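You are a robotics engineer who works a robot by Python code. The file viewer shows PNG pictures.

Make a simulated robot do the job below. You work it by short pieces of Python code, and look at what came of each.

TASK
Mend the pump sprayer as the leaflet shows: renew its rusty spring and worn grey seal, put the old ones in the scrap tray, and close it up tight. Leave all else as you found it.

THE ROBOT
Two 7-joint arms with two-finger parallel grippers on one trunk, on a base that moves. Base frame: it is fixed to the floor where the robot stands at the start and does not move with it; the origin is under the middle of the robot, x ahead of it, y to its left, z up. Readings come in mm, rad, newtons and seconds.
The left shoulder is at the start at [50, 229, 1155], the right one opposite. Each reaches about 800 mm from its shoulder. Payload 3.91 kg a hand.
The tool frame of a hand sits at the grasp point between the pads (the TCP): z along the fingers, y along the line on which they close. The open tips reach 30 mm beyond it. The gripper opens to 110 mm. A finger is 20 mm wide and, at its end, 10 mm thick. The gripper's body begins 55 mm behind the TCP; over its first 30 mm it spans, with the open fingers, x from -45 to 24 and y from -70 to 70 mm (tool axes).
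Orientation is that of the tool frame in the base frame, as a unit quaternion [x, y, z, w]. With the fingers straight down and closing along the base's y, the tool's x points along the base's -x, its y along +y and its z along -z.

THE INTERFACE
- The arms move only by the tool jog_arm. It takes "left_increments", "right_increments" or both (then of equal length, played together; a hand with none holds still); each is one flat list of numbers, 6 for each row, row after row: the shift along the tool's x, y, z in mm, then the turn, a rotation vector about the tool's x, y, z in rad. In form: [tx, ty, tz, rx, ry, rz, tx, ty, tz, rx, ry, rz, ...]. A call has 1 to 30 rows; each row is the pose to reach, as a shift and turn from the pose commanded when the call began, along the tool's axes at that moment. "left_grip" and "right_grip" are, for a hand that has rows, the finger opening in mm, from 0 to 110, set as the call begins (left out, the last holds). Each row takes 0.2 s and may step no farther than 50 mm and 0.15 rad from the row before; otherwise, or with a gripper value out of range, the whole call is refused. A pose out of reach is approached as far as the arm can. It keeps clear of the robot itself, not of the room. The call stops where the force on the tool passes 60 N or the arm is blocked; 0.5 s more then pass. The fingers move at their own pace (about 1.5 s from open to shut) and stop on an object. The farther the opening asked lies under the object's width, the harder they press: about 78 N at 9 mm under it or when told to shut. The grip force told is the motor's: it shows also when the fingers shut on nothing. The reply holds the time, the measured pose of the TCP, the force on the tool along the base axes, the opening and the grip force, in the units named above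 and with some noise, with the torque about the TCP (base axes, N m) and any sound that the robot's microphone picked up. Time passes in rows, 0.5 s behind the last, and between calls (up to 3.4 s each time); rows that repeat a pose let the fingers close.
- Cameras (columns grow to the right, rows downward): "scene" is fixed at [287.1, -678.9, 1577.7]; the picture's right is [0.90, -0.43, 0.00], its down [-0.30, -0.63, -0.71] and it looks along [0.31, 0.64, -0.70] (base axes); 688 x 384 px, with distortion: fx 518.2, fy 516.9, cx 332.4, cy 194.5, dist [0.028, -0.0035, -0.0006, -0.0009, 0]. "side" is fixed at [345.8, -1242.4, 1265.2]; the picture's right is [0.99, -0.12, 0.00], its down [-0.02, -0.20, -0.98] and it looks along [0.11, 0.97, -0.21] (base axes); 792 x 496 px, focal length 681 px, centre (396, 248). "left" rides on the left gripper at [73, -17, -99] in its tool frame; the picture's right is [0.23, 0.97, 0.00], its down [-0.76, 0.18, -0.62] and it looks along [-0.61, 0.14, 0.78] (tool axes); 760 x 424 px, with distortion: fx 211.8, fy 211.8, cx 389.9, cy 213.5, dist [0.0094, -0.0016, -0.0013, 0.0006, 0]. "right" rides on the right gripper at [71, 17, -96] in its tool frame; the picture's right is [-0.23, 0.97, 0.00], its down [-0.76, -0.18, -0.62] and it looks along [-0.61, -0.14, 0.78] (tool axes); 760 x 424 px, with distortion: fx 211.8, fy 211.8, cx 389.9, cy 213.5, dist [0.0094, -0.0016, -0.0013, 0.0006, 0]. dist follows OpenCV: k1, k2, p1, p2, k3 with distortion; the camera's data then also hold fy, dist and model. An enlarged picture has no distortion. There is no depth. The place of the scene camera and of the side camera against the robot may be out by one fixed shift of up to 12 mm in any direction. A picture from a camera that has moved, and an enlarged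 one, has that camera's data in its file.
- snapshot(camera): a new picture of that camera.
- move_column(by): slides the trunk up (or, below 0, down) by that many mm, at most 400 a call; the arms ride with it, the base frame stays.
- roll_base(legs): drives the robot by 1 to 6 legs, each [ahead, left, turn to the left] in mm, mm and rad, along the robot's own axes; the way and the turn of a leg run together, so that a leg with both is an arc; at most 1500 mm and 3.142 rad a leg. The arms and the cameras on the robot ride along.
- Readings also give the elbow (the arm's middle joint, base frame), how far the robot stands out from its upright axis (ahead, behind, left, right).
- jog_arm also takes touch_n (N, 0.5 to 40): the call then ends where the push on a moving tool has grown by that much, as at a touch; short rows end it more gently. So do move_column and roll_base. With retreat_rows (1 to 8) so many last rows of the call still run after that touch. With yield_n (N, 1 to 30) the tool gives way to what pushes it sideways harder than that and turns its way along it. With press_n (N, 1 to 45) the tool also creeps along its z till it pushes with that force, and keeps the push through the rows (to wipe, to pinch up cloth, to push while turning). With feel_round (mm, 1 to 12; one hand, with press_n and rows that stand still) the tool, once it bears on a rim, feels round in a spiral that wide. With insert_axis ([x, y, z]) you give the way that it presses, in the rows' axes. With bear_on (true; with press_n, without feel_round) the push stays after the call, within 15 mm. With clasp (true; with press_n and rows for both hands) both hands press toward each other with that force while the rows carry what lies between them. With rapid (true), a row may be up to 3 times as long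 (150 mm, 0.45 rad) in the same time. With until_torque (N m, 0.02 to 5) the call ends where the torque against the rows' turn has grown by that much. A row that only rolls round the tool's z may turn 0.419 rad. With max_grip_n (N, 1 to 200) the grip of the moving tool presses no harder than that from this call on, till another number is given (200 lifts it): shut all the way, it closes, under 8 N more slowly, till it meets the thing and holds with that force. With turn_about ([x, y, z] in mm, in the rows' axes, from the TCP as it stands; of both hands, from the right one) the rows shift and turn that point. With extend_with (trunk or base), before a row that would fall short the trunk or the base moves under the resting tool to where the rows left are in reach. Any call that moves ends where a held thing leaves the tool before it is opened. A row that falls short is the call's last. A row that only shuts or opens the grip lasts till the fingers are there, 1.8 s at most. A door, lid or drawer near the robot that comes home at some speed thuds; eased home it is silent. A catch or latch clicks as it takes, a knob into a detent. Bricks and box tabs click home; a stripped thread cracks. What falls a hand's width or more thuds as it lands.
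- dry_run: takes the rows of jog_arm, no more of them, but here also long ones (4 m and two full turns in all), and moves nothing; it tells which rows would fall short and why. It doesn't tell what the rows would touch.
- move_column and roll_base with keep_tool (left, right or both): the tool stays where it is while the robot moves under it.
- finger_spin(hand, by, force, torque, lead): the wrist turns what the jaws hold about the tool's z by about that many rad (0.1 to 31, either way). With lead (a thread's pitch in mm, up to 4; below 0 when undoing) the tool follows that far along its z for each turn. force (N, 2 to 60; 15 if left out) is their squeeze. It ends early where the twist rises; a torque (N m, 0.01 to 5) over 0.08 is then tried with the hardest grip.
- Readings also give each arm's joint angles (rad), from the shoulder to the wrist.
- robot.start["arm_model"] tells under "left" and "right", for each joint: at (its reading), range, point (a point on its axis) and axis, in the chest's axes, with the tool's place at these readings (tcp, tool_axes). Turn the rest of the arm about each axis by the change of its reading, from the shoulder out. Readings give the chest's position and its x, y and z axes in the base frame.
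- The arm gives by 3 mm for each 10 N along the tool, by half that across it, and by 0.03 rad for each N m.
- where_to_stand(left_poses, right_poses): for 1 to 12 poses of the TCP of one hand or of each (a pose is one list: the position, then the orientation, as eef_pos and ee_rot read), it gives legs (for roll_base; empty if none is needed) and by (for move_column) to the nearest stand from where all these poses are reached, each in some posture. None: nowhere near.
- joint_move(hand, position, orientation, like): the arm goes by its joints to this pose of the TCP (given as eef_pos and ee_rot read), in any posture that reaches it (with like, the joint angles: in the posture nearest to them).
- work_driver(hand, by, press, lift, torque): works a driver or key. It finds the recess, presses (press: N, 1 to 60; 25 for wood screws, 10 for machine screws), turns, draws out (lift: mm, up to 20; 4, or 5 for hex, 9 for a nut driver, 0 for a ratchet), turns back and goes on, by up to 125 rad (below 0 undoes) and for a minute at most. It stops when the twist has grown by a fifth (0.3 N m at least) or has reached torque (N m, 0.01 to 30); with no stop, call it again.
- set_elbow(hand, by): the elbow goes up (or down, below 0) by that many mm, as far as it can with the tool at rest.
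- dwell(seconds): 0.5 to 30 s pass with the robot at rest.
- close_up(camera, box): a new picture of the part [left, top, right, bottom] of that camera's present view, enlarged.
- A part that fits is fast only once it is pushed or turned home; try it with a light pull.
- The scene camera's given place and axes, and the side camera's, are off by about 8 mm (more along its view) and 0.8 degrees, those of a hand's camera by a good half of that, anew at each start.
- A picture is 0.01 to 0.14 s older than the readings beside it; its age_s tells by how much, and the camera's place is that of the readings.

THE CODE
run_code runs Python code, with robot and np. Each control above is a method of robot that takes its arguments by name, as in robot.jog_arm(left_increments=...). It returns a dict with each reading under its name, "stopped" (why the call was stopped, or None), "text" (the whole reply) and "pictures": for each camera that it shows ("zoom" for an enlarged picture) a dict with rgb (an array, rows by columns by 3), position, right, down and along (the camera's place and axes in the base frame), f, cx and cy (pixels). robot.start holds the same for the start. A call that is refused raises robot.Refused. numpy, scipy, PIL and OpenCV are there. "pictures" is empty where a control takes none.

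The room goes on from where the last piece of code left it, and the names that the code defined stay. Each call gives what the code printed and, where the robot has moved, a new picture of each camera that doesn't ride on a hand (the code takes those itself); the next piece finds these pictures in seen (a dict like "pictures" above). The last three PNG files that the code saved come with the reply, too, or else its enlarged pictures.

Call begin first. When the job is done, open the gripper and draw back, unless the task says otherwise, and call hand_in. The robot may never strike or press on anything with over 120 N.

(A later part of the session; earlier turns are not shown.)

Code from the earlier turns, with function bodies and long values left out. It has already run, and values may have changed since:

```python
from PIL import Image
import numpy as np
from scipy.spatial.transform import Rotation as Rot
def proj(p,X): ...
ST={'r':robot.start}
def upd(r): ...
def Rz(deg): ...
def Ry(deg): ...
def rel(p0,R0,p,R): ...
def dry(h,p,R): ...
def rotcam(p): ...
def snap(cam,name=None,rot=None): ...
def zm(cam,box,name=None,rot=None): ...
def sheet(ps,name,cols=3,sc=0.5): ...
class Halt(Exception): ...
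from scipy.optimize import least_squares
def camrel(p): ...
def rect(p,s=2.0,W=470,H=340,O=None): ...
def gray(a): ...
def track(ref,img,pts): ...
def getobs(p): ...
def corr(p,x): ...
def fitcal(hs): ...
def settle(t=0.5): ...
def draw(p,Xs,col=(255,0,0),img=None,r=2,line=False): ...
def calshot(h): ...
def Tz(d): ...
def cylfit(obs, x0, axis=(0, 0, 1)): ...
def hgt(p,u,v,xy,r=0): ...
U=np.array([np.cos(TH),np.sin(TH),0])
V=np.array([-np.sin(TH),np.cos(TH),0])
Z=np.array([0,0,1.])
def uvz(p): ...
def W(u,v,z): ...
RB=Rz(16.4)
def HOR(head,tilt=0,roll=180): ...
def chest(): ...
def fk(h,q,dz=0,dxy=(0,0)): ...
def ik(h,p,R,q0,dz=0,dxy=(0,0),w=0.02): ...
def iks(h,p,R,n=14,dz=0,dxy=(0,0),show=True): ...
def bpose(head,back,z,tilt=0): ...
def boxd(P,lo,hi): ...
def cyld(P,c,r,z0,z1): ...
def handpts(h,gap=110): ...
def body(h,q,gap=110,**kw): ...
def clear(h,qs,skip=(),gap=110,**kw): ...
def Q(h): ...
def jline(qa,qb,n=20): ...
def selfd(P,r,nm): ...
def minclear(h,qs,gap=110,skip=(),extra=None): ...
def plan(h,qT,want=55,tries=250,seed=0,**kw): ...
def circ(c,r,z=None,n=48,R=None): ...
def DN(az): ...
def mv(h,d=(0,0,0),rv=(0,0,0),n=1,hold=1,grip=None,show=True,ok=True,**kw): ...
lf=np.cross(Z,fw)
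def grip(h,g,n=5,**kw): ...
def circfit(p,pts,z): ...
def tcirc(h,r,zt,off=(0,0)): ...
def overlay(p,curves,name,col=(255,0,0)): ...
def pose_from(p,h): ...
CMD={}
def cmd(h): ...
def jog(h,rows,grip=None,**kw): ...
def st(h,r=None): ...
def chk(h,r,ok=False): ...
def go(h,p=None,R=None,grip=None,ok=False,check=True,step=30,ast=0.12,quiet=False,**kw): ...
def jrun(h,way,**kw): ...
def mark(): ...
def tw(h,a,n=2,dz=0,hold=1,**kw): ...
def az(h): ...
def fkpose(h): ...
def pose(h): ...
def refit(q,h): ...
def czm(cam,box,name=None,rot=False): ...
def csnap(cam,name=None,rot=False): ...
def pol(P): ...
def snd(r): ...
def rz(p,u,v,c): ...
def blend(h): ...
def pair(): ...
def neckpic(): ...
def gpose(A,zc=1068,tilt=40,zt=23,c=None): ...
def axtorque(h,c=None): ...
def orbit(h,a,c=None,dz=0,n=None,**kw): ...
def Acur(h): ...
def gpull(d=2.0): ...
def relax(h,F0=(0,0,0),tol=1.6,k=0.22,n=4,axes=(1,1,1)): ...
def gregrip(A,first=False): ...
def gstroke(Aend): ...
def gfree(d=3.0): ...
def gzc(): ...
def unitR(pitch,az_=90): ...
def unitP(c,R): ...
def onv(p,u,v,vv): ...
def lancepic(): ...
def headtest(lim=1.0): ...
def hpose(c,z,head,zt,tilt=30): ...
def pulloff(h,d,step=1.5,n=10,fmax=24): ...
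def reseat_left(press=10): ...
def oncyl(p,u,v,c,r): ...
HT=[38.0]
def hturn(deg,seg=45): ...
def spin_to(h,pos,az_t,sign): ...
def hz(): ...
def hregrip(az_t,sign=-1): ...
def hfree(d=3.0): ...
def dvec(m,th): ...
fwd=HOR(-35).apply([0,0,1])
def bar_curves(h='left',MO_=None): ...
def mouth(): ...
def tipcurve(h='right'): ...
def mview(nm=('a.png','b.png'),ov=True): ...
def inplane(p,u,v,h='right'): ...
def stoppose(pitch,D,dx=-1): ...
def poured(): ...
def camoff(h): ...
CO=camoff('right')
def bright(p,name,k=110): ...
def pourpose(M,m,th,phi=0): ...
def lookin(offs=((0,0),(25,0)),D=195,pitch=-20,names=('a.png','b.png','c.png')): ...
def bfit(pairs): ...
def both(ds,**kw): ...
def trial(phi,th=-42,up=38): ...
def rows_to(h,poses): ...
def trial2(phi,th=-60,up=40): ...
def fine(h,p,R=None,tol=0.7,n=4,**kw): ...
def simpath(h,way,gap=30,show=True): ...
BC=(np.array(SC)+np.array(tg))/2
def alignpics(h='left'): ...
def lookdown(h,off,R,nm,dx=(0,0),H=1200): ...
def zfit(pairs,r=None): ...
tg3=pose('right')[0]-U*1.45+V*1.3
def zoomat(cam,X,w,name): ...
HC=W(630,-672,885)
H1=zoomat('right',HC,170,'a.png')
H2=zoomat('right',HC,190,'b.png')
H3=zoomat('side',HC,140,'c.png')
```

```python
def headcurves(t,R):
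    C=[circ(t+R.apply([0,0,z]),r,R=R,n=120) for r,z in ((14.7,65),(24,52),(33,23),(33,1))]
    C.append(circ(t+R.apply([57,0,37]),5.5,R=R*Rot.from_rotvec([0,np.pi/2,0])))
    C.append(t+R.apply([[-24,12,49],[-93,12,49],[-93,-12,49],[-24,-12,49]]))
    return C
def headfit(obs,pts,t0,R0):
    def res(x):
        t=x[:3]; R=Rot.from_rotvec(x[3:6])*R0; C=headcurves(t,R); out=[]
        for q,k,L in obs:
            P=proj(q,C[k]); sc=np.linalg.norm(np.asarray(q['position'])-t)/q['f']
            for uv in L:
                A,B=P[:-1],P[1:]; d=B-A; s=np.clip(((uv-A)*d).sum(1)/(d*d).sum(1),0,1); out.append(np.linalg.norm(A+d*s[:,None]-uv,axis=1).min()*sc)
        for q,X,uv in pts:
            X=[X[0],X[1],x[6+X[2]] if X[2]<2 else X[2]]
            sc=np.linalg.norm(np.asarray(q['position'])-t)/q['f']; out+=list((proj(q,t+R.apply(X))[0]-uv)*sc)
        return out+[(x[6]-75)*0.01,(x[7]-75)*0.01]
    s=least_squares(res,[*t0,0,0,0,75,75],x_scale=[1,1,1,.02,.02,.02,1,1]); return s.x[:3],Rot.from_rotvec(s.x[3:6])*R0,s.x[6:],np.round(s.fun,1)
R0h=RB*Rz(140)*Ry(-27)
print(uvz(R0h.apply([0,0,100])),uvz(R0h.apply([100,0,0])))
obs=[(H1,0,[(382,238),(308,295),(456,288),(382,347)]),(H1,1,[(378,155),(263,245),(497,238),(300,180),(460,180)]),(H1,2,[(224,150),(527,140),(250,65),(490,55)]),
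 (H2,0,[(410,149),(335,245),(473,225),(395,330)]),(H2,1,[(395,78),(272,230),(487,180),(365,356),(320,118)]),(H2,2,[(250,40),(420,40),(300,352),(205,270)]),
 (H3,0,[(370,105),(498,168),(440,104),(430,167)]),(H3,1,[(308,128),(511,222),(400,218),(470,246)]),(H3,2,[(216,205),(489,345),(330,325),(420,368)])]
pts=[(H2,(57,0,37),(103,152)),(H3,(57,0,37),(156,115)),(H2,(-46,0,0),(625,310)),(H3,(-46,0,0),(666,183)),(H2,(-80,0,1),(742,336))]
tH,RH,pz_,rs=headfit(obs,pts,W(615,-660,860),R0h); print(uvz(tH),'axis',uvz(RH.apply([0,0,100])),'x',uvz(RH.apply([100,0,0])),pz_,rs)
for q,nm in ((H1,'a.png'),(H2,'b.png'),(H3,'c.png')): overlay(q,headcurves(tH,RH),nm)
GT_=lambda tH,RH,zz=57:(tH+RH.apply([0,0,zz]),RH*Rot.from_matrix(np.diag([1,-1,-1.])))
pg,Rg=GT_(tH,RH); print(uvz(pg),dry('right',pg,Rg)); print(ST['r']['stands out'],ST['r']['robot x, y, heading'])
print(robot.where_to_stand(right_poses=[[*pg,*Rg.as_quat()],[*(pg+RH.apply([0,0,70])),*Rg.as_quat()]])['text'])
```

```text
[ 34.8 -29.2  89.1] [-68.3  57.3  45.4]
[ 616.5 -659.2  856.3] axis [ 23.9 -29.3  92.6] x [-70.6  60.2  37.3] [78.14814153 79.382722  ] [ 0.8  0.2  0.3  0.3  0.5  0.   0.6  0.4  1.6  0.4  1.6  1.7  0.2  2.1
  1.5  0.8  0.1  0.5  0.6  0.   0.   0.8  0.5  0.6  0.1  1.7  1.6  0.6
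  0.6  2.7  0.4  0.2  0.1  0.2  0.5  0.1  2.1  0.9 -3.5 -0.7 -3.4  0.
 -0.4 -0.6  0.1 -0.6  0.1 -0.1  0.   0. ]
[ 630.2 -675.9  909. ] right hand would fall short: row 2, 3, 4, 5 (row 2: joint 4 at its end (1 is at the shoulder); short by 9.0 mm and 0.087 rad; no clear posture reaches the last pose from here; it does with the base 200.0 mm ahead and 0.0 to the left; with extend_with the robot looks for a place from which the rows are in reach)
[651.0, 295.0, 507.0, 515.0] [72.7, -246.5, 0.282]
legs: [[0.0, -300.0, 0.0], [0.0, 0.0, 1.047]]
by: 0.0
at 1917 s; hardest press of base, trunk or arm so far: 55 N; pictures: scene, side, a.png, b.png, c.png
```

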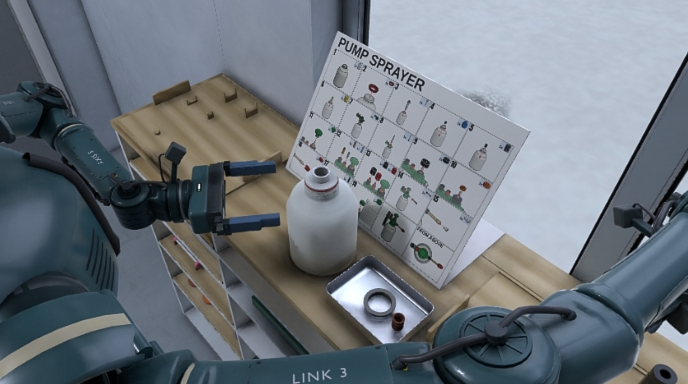

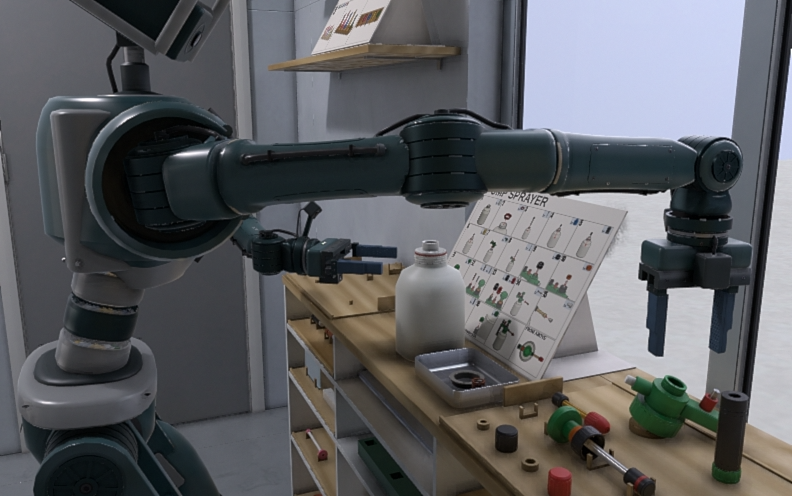

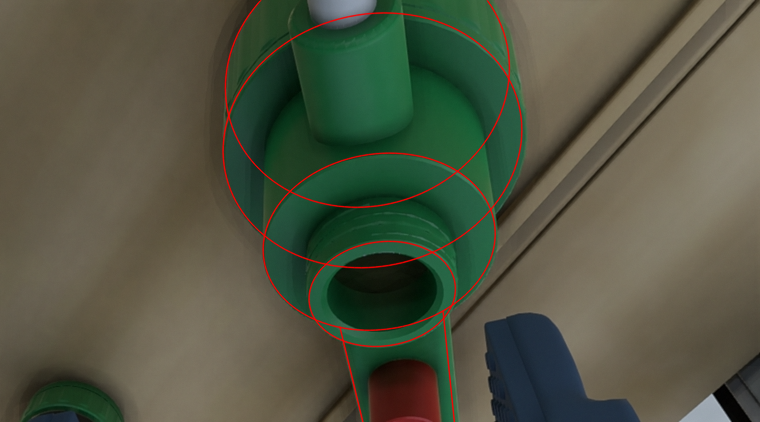

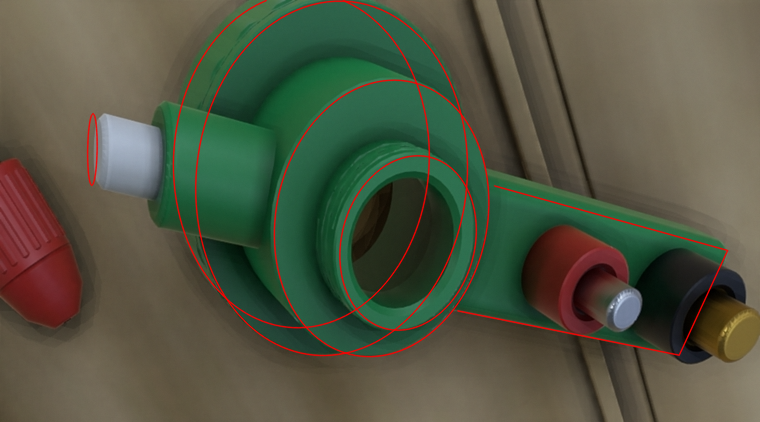

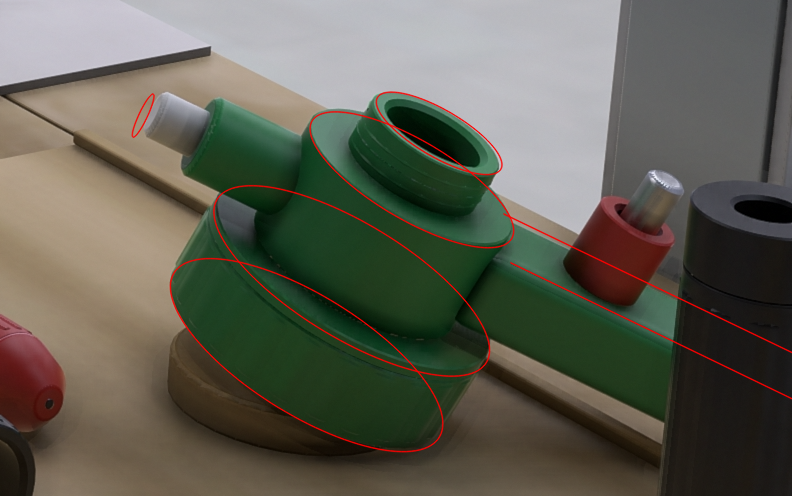

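```python
pts=[(H2,(54.5,0,37),(103,152)),(H3,(54.5,0,37),(156,115)),(H2,(-46,0,0),(625,310)),(H3,(-46,0,0),(666,183)),(H2,(-80,0,1),(742,336))]
tH,RH,pz_,rs=headfit(obs,pts,tH,RH); print(uvz(tH),'axis',uvz(RH.apply([0,0,100])),'x',uvz(RH.apply([100,0,0])),pz_,np.abs(rs).max(),np.std(rs))
go('right',W(590,-700,1020),DN(130),step=20)
r=upd(robot.roll_base(legs=[[35,-100,0],[0,0,0.22]],keep_tool='both')); print(r['stopped'],r['robot x, y, heading']); CMD.clear(); settle(); st('left'); st('right')
pg,Rg=GT_(tH,RH); print(uvz(pg),dry('right',pg,Rg),dry('right',pg+RH.apply([0,0,70]),Rg)); print(Q('left'),Q('right'))
```

```text
[ 616.2 -658.8  856.7] axis [ 24.  -29.8  92.4] x [-70.4  60.2  37.7] [78.32214616 79.80282059] 2.9 0.727285363526587
right uvz [ 587.6 -700.2 1022.2] err [-2.4 -0.2  2.2] ang 0.003 F [ 0.2  0.  -0.2] gap 65.9 gf 0.0 elb [ 285. -682. 1214.] 
None [131.0, -332.4, 0.501]
left uvz [ 392.5 -216.8 1002.3] F [ 0.4 -0.2 -0.1] T [-0.03 -0.04 -0.04] gap 110.0 gf 0.1 
right uvz [ 587.8 -699.7 1021.5] F [0.1 0.1 0. ] T [0.04 0.04 0.02] gap 65.9 gf 0.1 
[ 630.  -675.8  909.4] every row is in reach every row is in reach
[ 0.866  1.028 -1.583  2.356 -0.953 -0.583 -1.267] [ 1.906  1.213 -1.911  1.497 -1.459  1.552 -1.785]
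at 1926 s; hardest press of base, trunk or arm so far: 55 N; pictures: scene, side
```

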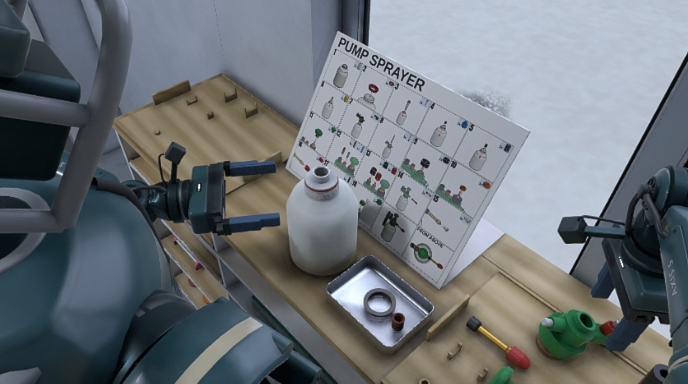

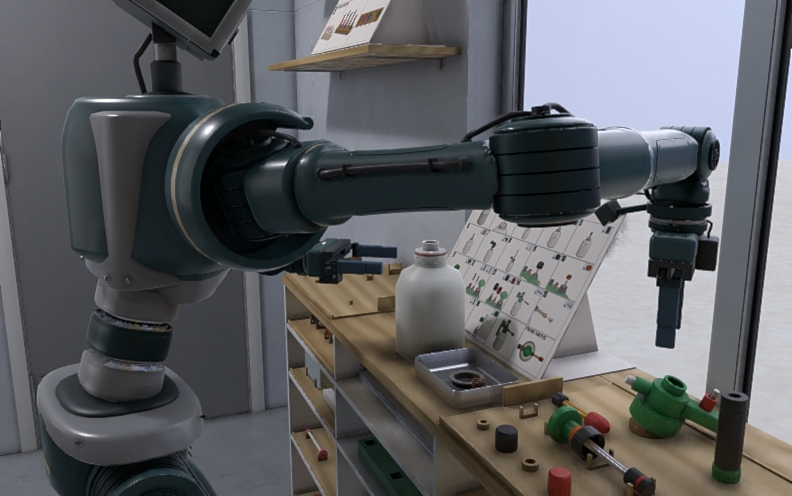

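```python
ah=RH.apply([0,0,1])
for s in (70,30,0):
    q,e,a_=ik('right',pg+ah*s,Rg,Q('right')); print(s,q.round(2),e,clear('right',q,gap=64,skip=('head','parts')))
go('right',pg+ah*75,Rg,step=15,ast=0.08,touch_n=4)
go('right',pg+ah*35,Rg,step=8,touch_n=3)
a=czm('right',[310,110,470,230]); overlay(a,headcurves(tH,RH),'a.png'); ps=czm('side',[610,320,770,450],'b.png')
```

```text
70 [ 1.57  0.85 -1.75  0.65 -1.12  1.71 -2.4 ] 0.0027915254181960013 {'handle': (39, 'hand')}
30 [ 1.52  0.89 -1.76  0.76 -1.1   1.61 -2.36] 0.0020801669141456767 {'bench': (57, 'hand'), 'handle': (29, 'hand')}
0 [ 1.47  0.9  -1.77  0.82 -1.09  1.54 -2.34] 0.001822828722259921 {'bench': (30, 'hand'), 'handle': (9, 'hand')}
right uvz [ 648.  -699.8  978. ] err [ 0.1 -1.7 -0.6] ang 0.002 F [0.2 0.  0.3] gap 65.9 gf 0.0 elb [ 396. -738. 1184.] 
right uvz [ 639.3 -683.7  943.6] err [0.9 2.5 1.9] ang 0.002 F [-0.1 -0.1  0.2] gap 65.9 gf 0.0 elb [ 388. -742. 1169.]
at 1932 s; hardest press of base, trunk or arm so far: 55 N; pictures: scene, side, a.png, b.png
```

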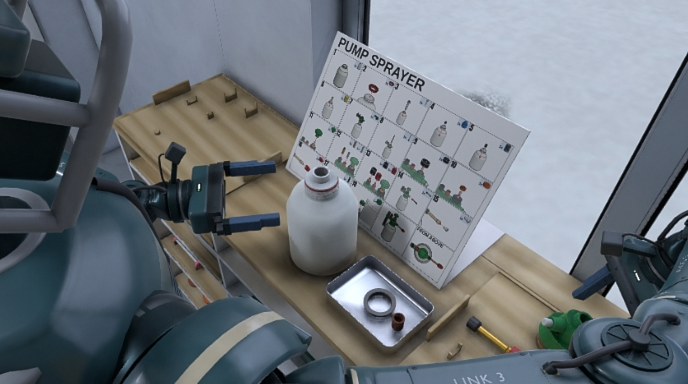

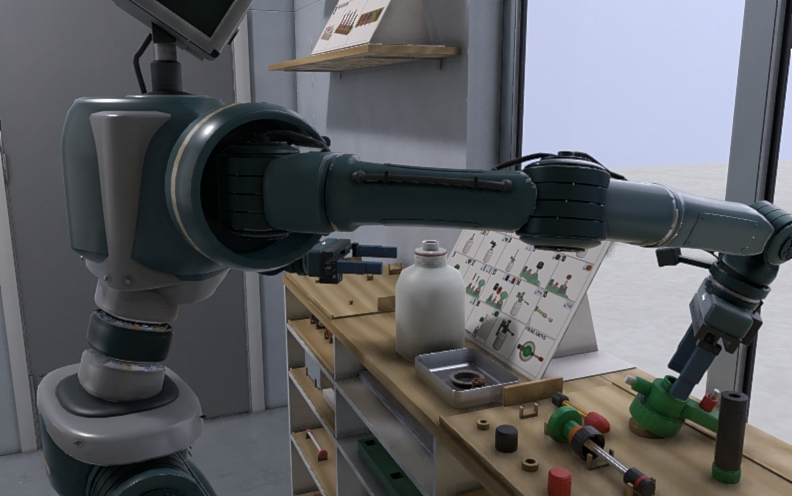

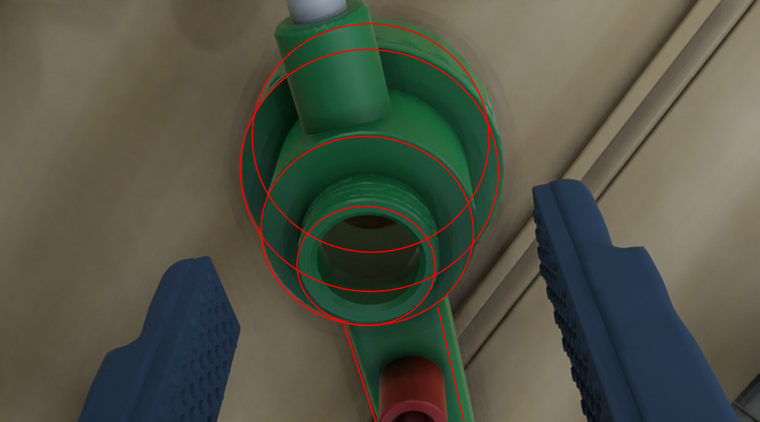

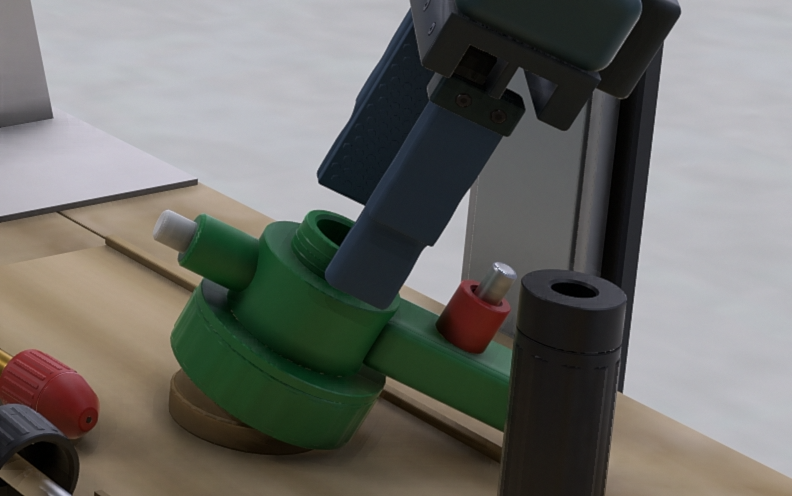

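```python
go('right',pg+ah*0.5,Rg,step=4,touch_n=2.5); fine('right',pg+ah*0.5,tol=0.9)
a=czm('right',[330,110,470,250],'a.png')
grip('right',30,n=7,max_grip_n=200); settle(); st('right'); print(relax('right'))
CMD.pop('right',None); t,R=pose('right')
go('right',t+Z*12+ah*5,R,step=3,touch_n=6,ok=True)
b=czm('right',[330,110,470,250],'b.png'); ps=czm('side',[610,320,770,450],'c.png')
```

```text
right uvz [ 629.3 -676.1  908.4] err [-0.8 -0.2 -1.4] ang 0.002 F [-0.2 -0.1 -0.1] gap 65.9 gf 0.1 elb [ 383. -751. 1158.] 
right fine [ 630.5 -676.2  910.2] err [ 0.4 -0.3  0.4]
right uvz [ 631.4 -675.9  909.7] F [0.1 0.  0.3] T [ 0.02 -0.01  0.  ] gap 46.6 gf 78.0 
right uvz [ 631.4 -675.9  909.7] F [0.3 0.2 0.5] T [0.01 0.03 0.  ] gap 46.6 gf 77.5 
[0.3 0.2 0.5]
right uvz [ 634.  -678.4  926.8] err [ 1.4 -1.   0.4] ang 0.003 F [ 0.2 -0.2 -1.3] gap 46.6 gf 77.9 elb [ 386. -750. 1163.]
at 1942 s; hardest press of base, trunk or arm so far: 55 N; pictures: scene, side, a.png, b.png, c.png
```

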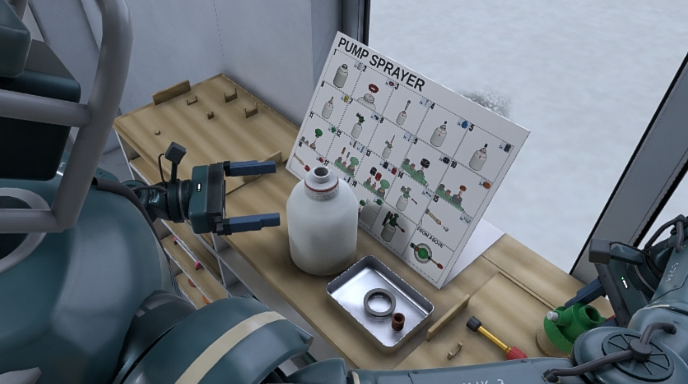

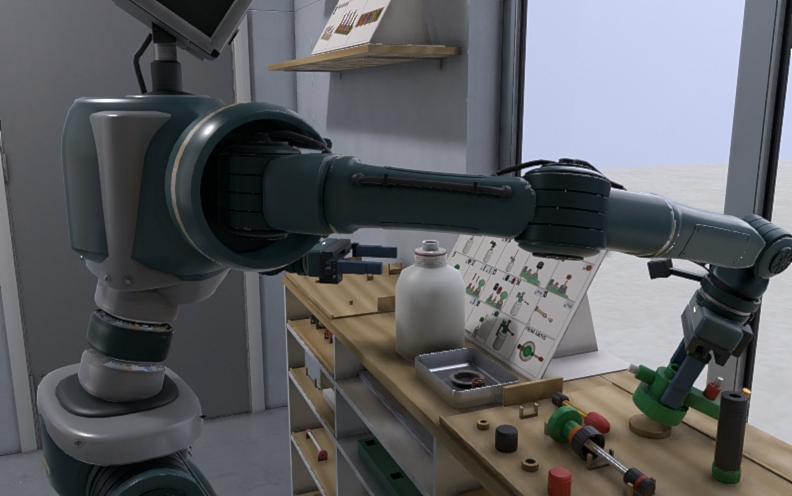

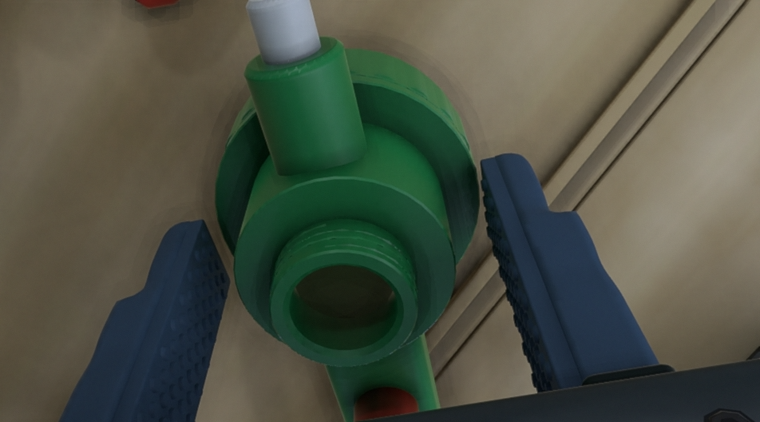

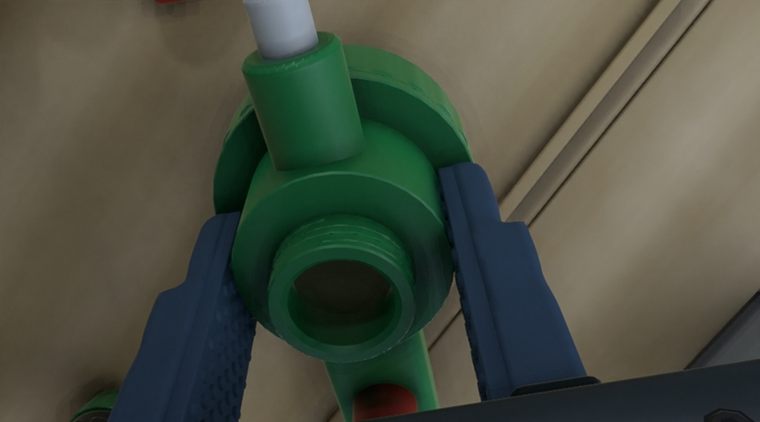

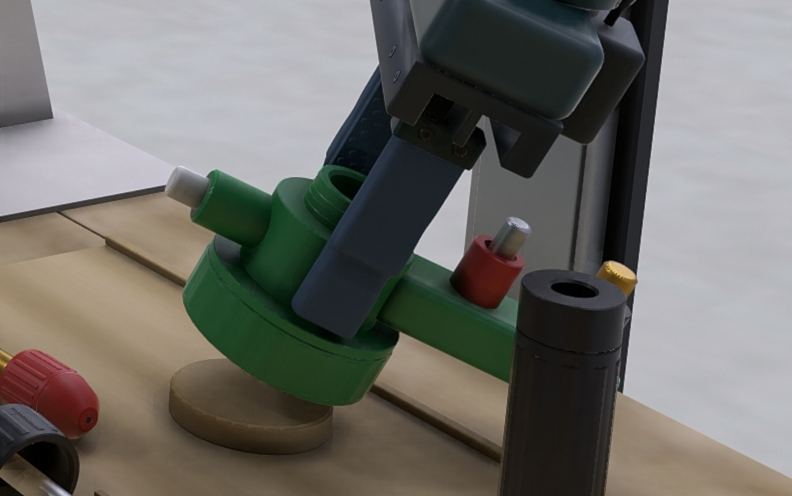

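```python
t,R=cmd('right')
go('right',t+Z*50,R,step=10,touch_n=4)
go('right',W(590,-640,1040),DN(140),step=15,ast=0.06)
go('right',W(490,-540,1110),DN(140),step=20)
def base_to(x,y,th,keep='both'):
    bx,by,bt=ST['r']['robot x, y, heading']; d=Rz(-np.degrees(th)).apply([x-bx,y-by,0])
    kw=dict(keep_tool=keep) if keep else {}
    r=upd(robot.roll_base(legs=[[0,0,float(th-bt)],[float(d[0]),float(d[1]),0]],**kw)); print(r['stopped'],r['robot x, y, heading']); CMD.clear(); settle(); st('left'); st('right')
base_to(72.7,-246.5,0.282)
print(Q('left'),Q('right'))
ps=czm('side',[470,190,600,300],'a.png')
```

```text
right uvz [ 633.6 -678.5  977. ] err [ 0.3 -0.7  0.5] ang 0.002 F [ 0.1 -0.1 -1.2] gap 46.6 gf 78.0 elb [ 380. -757. 1184.] 
right uvz [ 589.6 -640.8 1040.6] err [-0.4 -0.8  0.6] ang 0.005 F [ 0.1  0.4 -1.3] gap 46.6 gf 78.0 elb [ 336. -799. 1225.] 
right uvz [ 490.1 -539.3 1111.6] err [0.1 0.7 1.6] ang 0.004 F [-0.3  0.2 -1. ] gap 46.6 gf 77.8 elb [ 333. -792. 1257.] 
None [73.6, -247.1, 0.29]
left uvz [ 392.5 -217.8 1001.8] F [0.5 0.1 0. ] T [-0.   -0.01 -0.01] gap 110.0 gf 0.1 
right uvz [ 489.2 -539.5 1111.2] F [ 0.2 -0.2 -1.3] T [0.02 0.06 0.01] gap 46.6 gf 78.3 
[ 0.841  0.845 -1.574  2.379 -0.747 -0.932 -1.538] [ 2.035  0.873 -1.822  1.574 -1.278  1.682 -1.758]
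at 1955 s; hardest press of base, trunk or arm so far: 55 N; pictures: scene, side, a.png
```

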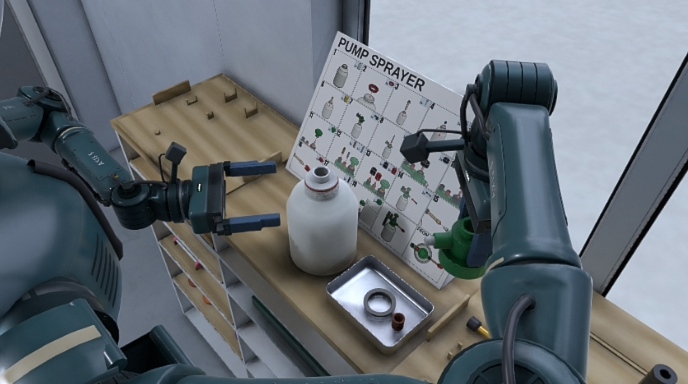

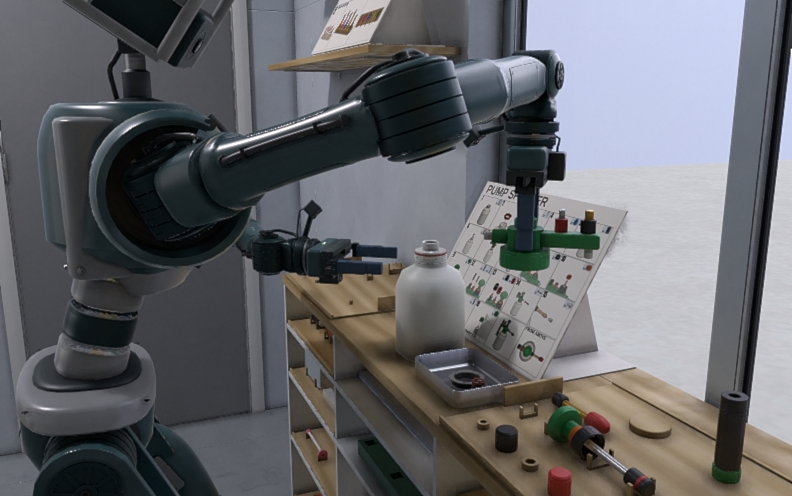

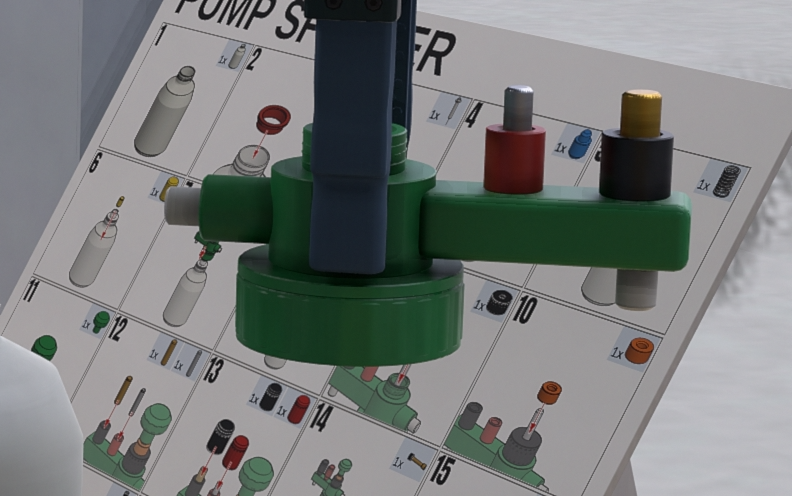

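```python
AX=np.array(BC); print(uvz([*AX,0]))
go('left',np.array([*AX,1000])-fwd*17+lf*1.0,HOR(-35),step=10,touch_n=4)
mv('left',(0,0,0),n=1,max_grip_n=200,show=False)
reseat_left(10)
pl=czm('left',[290,70,520,225],'a.png')
go('right',W(475,-400,1125),DN(100),step=20)
go('right',[*AX,1125],DN(50),step=20)
go('right',[*AX,1106],DN(12),step=10); print(Q('right'))
ps=czm('side',[385,200,475,272],'b.png'); pl=czm('left',[290,50,520,205],'c.png')
```

```text
[ 474.9 -275.1    0. ]
left uvz [ 462.3 -264.6 1001.6] err [ 0.8 -0.1  1.6] ang 0.006 F [0.1 0.2 0.3] gap 110.0 gf 0.1 elb [ 258.  138. 1019.] 
left uvz [ 462.3 -264.5 1001.4] F [ 0.  -0.1  0.1] T [ 0.02 -0.01 -0.03] gap 110.0 gf 0.2 
left uvz [ 461.2 -264.   984.1] err [-0.6  0.2 -0.4] ang 0.008 F [-0.1 -0.1  0.1] gap 110.0 gf 0.0 elb [ 253.  139. 1008.] 
left uvz [ 460.7 -264.5  984.1] F [-0.1  0.   1.2] T [-0.01  0.    0.  ] gap 106.4 gf 34.0 
left uvz [ 460.9 -265.1  983.6] F [-0.2  1.3 16.9] T [-0.1  -0.04 -0.04] gap 105.6 gf 75.0 
left uvz [ 460.9 -265.1  983.6] F [ 0.2  1.4 16.5] T [-0.11 -0.03  0.  ] gap 105.6 gf 74.8 
right uvz [ 474.8 -400.3 1123.7] err [-0.2 -0.3 -1.3] ang 0.006 F [-0.2 -0.1 -1.4] gap 46.6 gf 77.9 elb [ 295. -636. 1295.] 
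right uvz [ 475.6 -272.4 1125.2] err [0.7 2.7 0.2] ang 0.003 F [ 0.2  0.1 -1.3] gap 46.6 gf 77.9 elb [ 317. -530. 1322.] 
right uvz [ 474.8 -279.7 1106.3] err [-0.1 -4.6  0.3] ang 0.005 F [-0.1 -0.  -1.5] gap 46.6 gf 78.5 elb [ 319. -530. 1332.] 
[ 2.14   0.202 -1.983  1.424 -0.972  1.41   0.846]
at 1975 s; hardest press of base, trunk or arm so far: 55 N; pictures: scene, side, a.png, b.png, c.png
```

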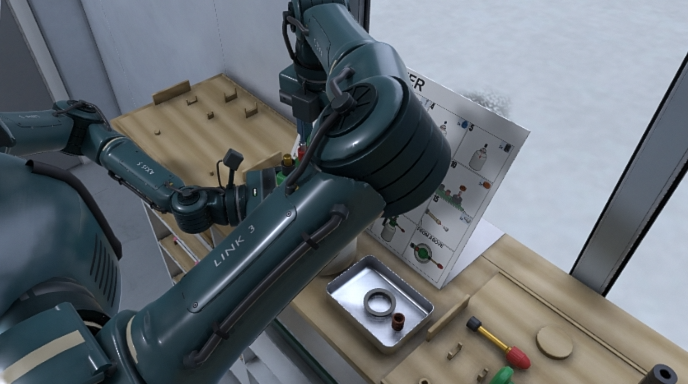

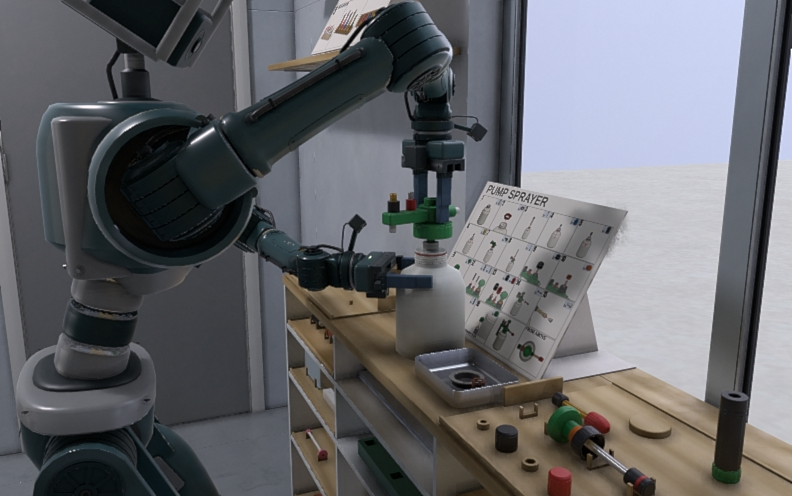

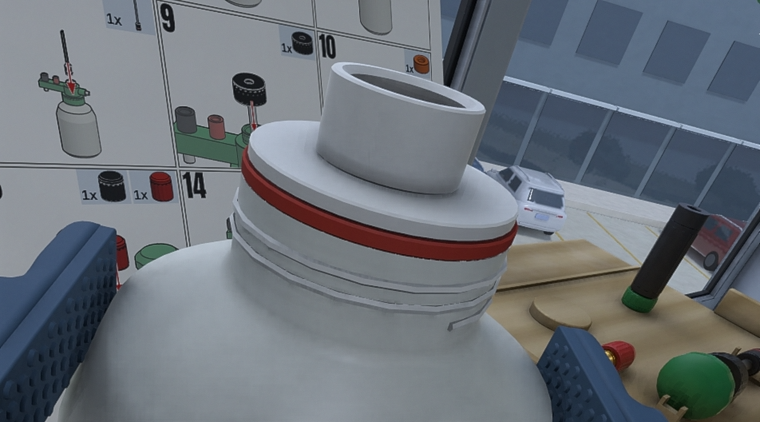

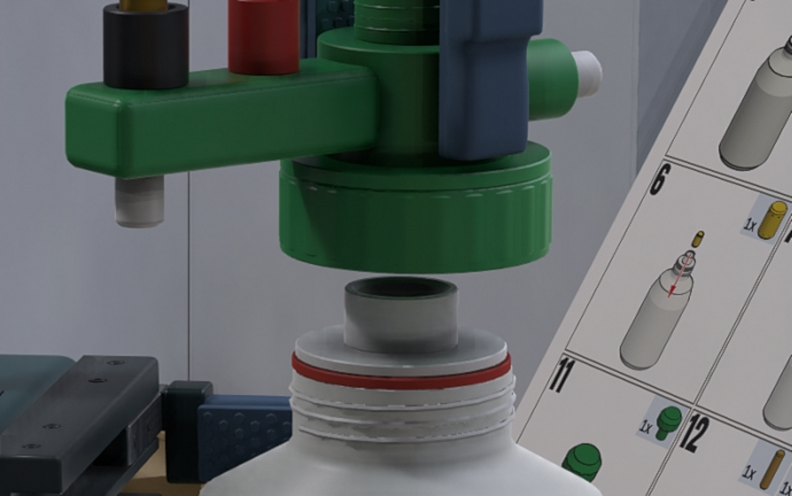

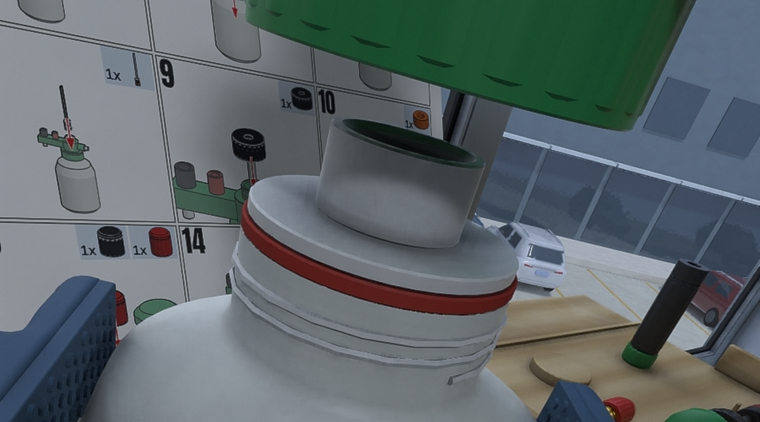

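```python
c1,r1=cylfit([(ps,279,225,0),(ps,552,225,0),(pl,247,12,0),(pl,672,55,0)],AX); c2,r2=cylfit([(ps,292,363,0),(ps,511,363,0),(pl,241,213,0),(pl,517,287,0)],AX)
print(uvz([*c1[:2],0]),c1[2],r1,uvz([*c2[:2],0]),c2[2],r2)
t,R=pose('right'); print('ring centre in tool',R.inv().apply(np.array([c1[0],c1[1],t[2]-55])-t))
tgH=t[:2]+(c2[:2]-c1[:2]); print(uvz([*tgH,0]))
fine('right',[*tgH,1092],tol=0.7,n=6)
ps=czm('side',[385,200,475,272],'b.png'); pl=czm('left',[290,50,520,205],'c.png')
```

```text
[ 477.6 -278.9    0. ] 33.2 [ 0.1  0.  -0.1 -0.1] [ 476.3 -274.5    0. ] 27.0 [-0. -0.  0.  0.]
ring centre in tool [ 2.70937762 -0.20380515 55.01114332]
[ 473.4 -275.4    0. ]
right fine [ 473.6 -275.8 1092.6] err [ 0.1 -0.4  0.6]
at 1977 s; hardest press of base, trunk or arm so far: 55 N; pictures: scene, side, b.png, c.png
```

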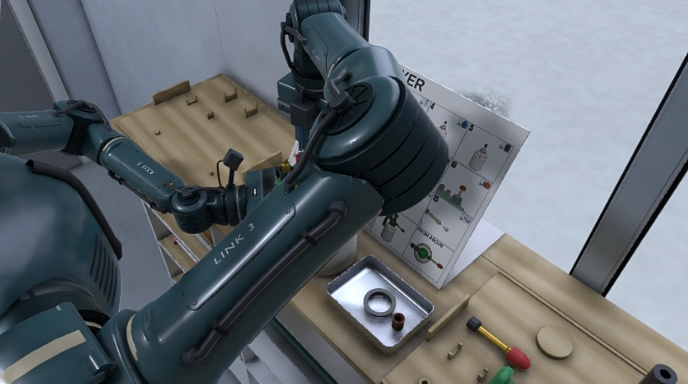

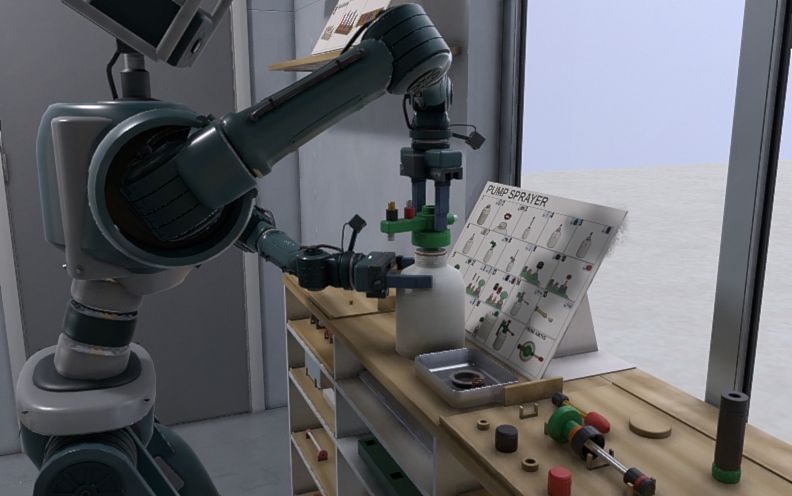

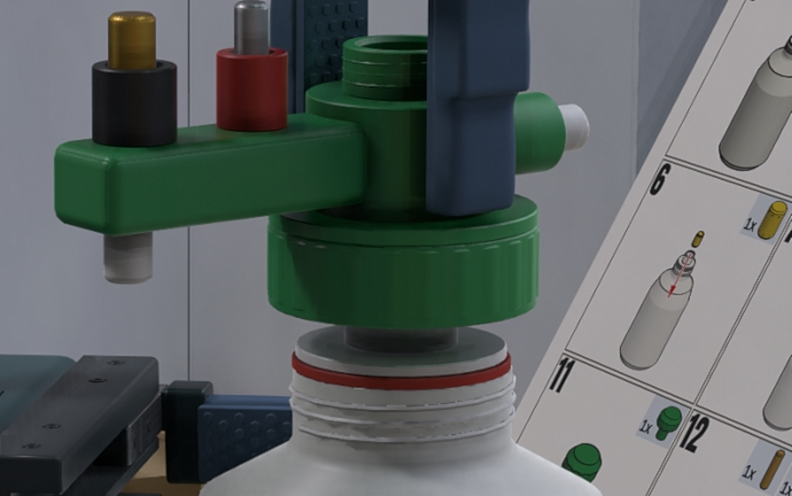

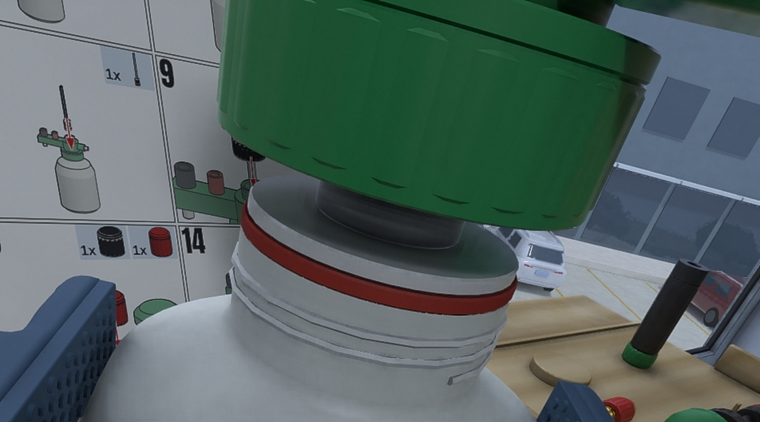

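```python
for k in range(4):
    r=mv('right',-Z*max(2,pose('right')[0][2]-1067),n=max(2,int((pose('right')[0][2]-1067)/1.8)),touch_n=3.5); settle(); st('right')
    if pose('right')[0][2]<1072: break
    relax('right',axes=(1,1,0),tol=0.8)
p2=neckpic(); Image.fromarray(p2['rgb']).save('b.png'); ps=czm('side',[385,200,475,272],'a.png')
```

```text
right uvz [ 474.4 -276.3 1071.3] F [-1.2  0.7 -0.4] T [ 0.11 -0.03  0.  ] gap 46.6 gf 78.5 STOP stopped in row 15 (right hand): the force on the tool changed by as much as was asked; the
right uvz [ 474.4 -276.3 1071.3] F [-1.4 -0.2 -0.8] T [ 0.11 -0.05 -0.01] gap 46.6 gf 78.1
at 1981 s; hardest press of base, trunk or arm so far: 55 N; pictures: scene, side, b.png, a.png
```

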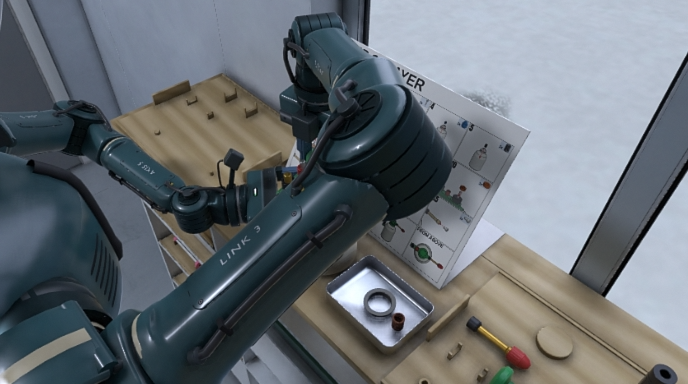

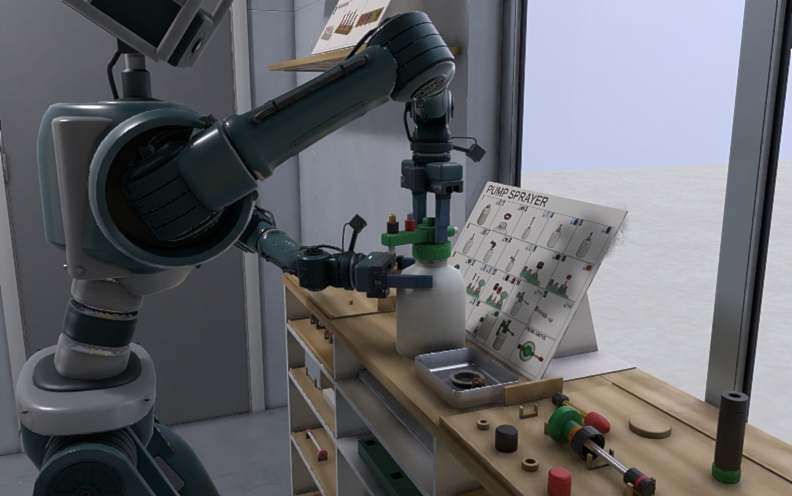

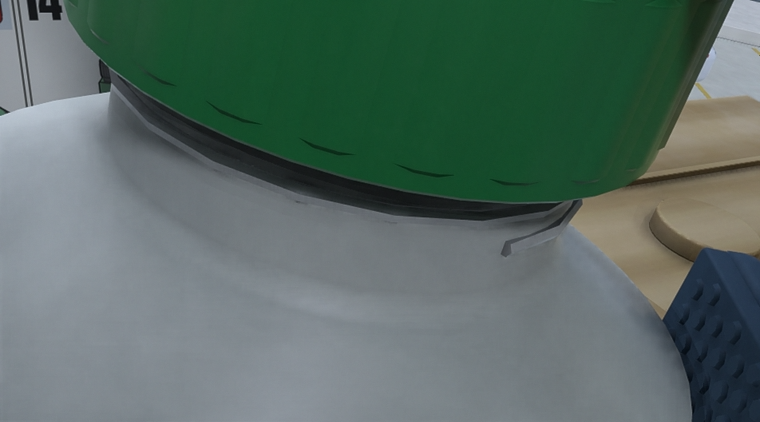

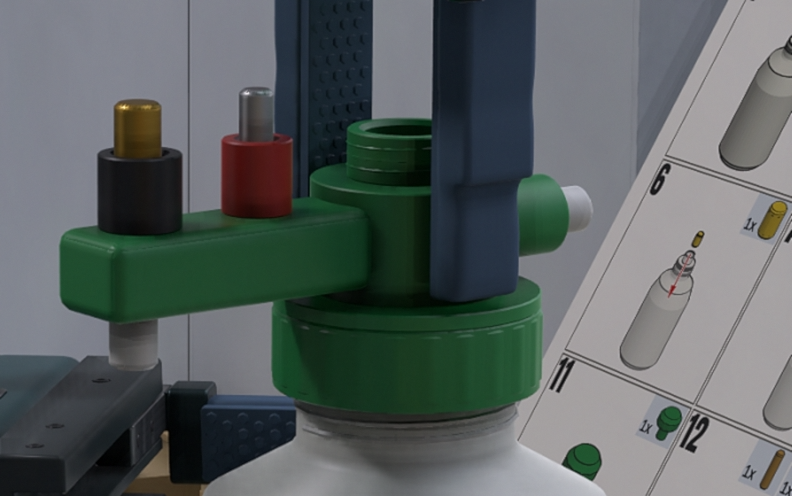

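```python
def screw(h,deg,c_tool=(0,0),pitch=4,seg=30,tmax=0.7,press=3,**kw):
    "clockwise from above by deg about a vertical line through c_tool; keeps a light push"
    n=int(np.ceil(deg/seg)); 
    for k in range(n):
        a=-np.radians(deg/n); CMD.pop(h,None); t,R=pose(h); c=t+R.apply([*c_tool,0])
        F=np.array(ST['r'][h+'_mean force']); corr_=np.clip((F-[0,0,press])*[0.12,0.12,0.2],-1.5,1.5)
        m=int(np.ceil(abs(a)/0.14)); rows=[]
        for j in range(1,m+1):
            Rr=Rot.from_rotvec([0,0,a*j/m]); rows.append(rel(t,R,c+Rr.apply(t-c)+Z*pitch*a*j/m/6.283+corr_*j/m,Rr*R))
        r=jog(h,rows+[rows[-1]],**kw); snd(r); chk(h,r,True); settle(); HT.append(-deg/n)
        s=ST['r']; T=s[h+'_wrist_torque'][2]
        print('  az',az(h),'T',T,'F',uvz(s[h+'_mean force']),'z',pose(h)[0][2].round(1),'j7',Q(h)[6],'left',uvz(s['left_mean force']),s['left_wrist_torque'][2], r['stopped'] or '')
        if abs(T)>tmax or r['stopped']: return False
    return True
HT=[900+14]
mv('right',-Z*1.8-U*0.3,n=1); settle(); st('right')
screw('right',99,(2.5,-0.2),seg=25)
print(hfree())
p2=neckpic(); Image.fromarray(p2['rgb']).save('b.png')
```

```text
right uvz [ 474.2 -276.4 1071.3] F [-1.5 -1.   2.2] T [0.08 0.02 0.02] gap 46.6 gf 78.1 
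right uvz [ 474.2 -276.4 1071.3] F [-1.  -1.   3.2] T [ 0.1  -0.02  0.05] gap 46.6 gf 78.0 
  az -12.4 T 0.07 F [ 1.8 -1.7  3. ] z 1071.0 j7 1.279 left [-0.8  1.1  3.2] -0.05 
  az -37.2 T 0.08 F [ 1.1 -1.8  3.2] z 1070.5 j7 1.682 left [0.1 1.3 3.1] -0.09 
  az -61.7 T 0.11 F [-0.6 -0.9  3.5] z 1070.0 j7 2.061 left [0.5 0.5 3. ] -0.08 
  az -86.7 T 0.07 F [-0.  -0.6  4.2] z 1069.3 j7 2.477 left [0.4 0.4 2.9] -0.07 
  pull 4.19 -1.65 dz 0.6 
False
at 1991 s; hardest press of base, trunk or arm so far: 55 N; pictures: scene, side, b.png
```

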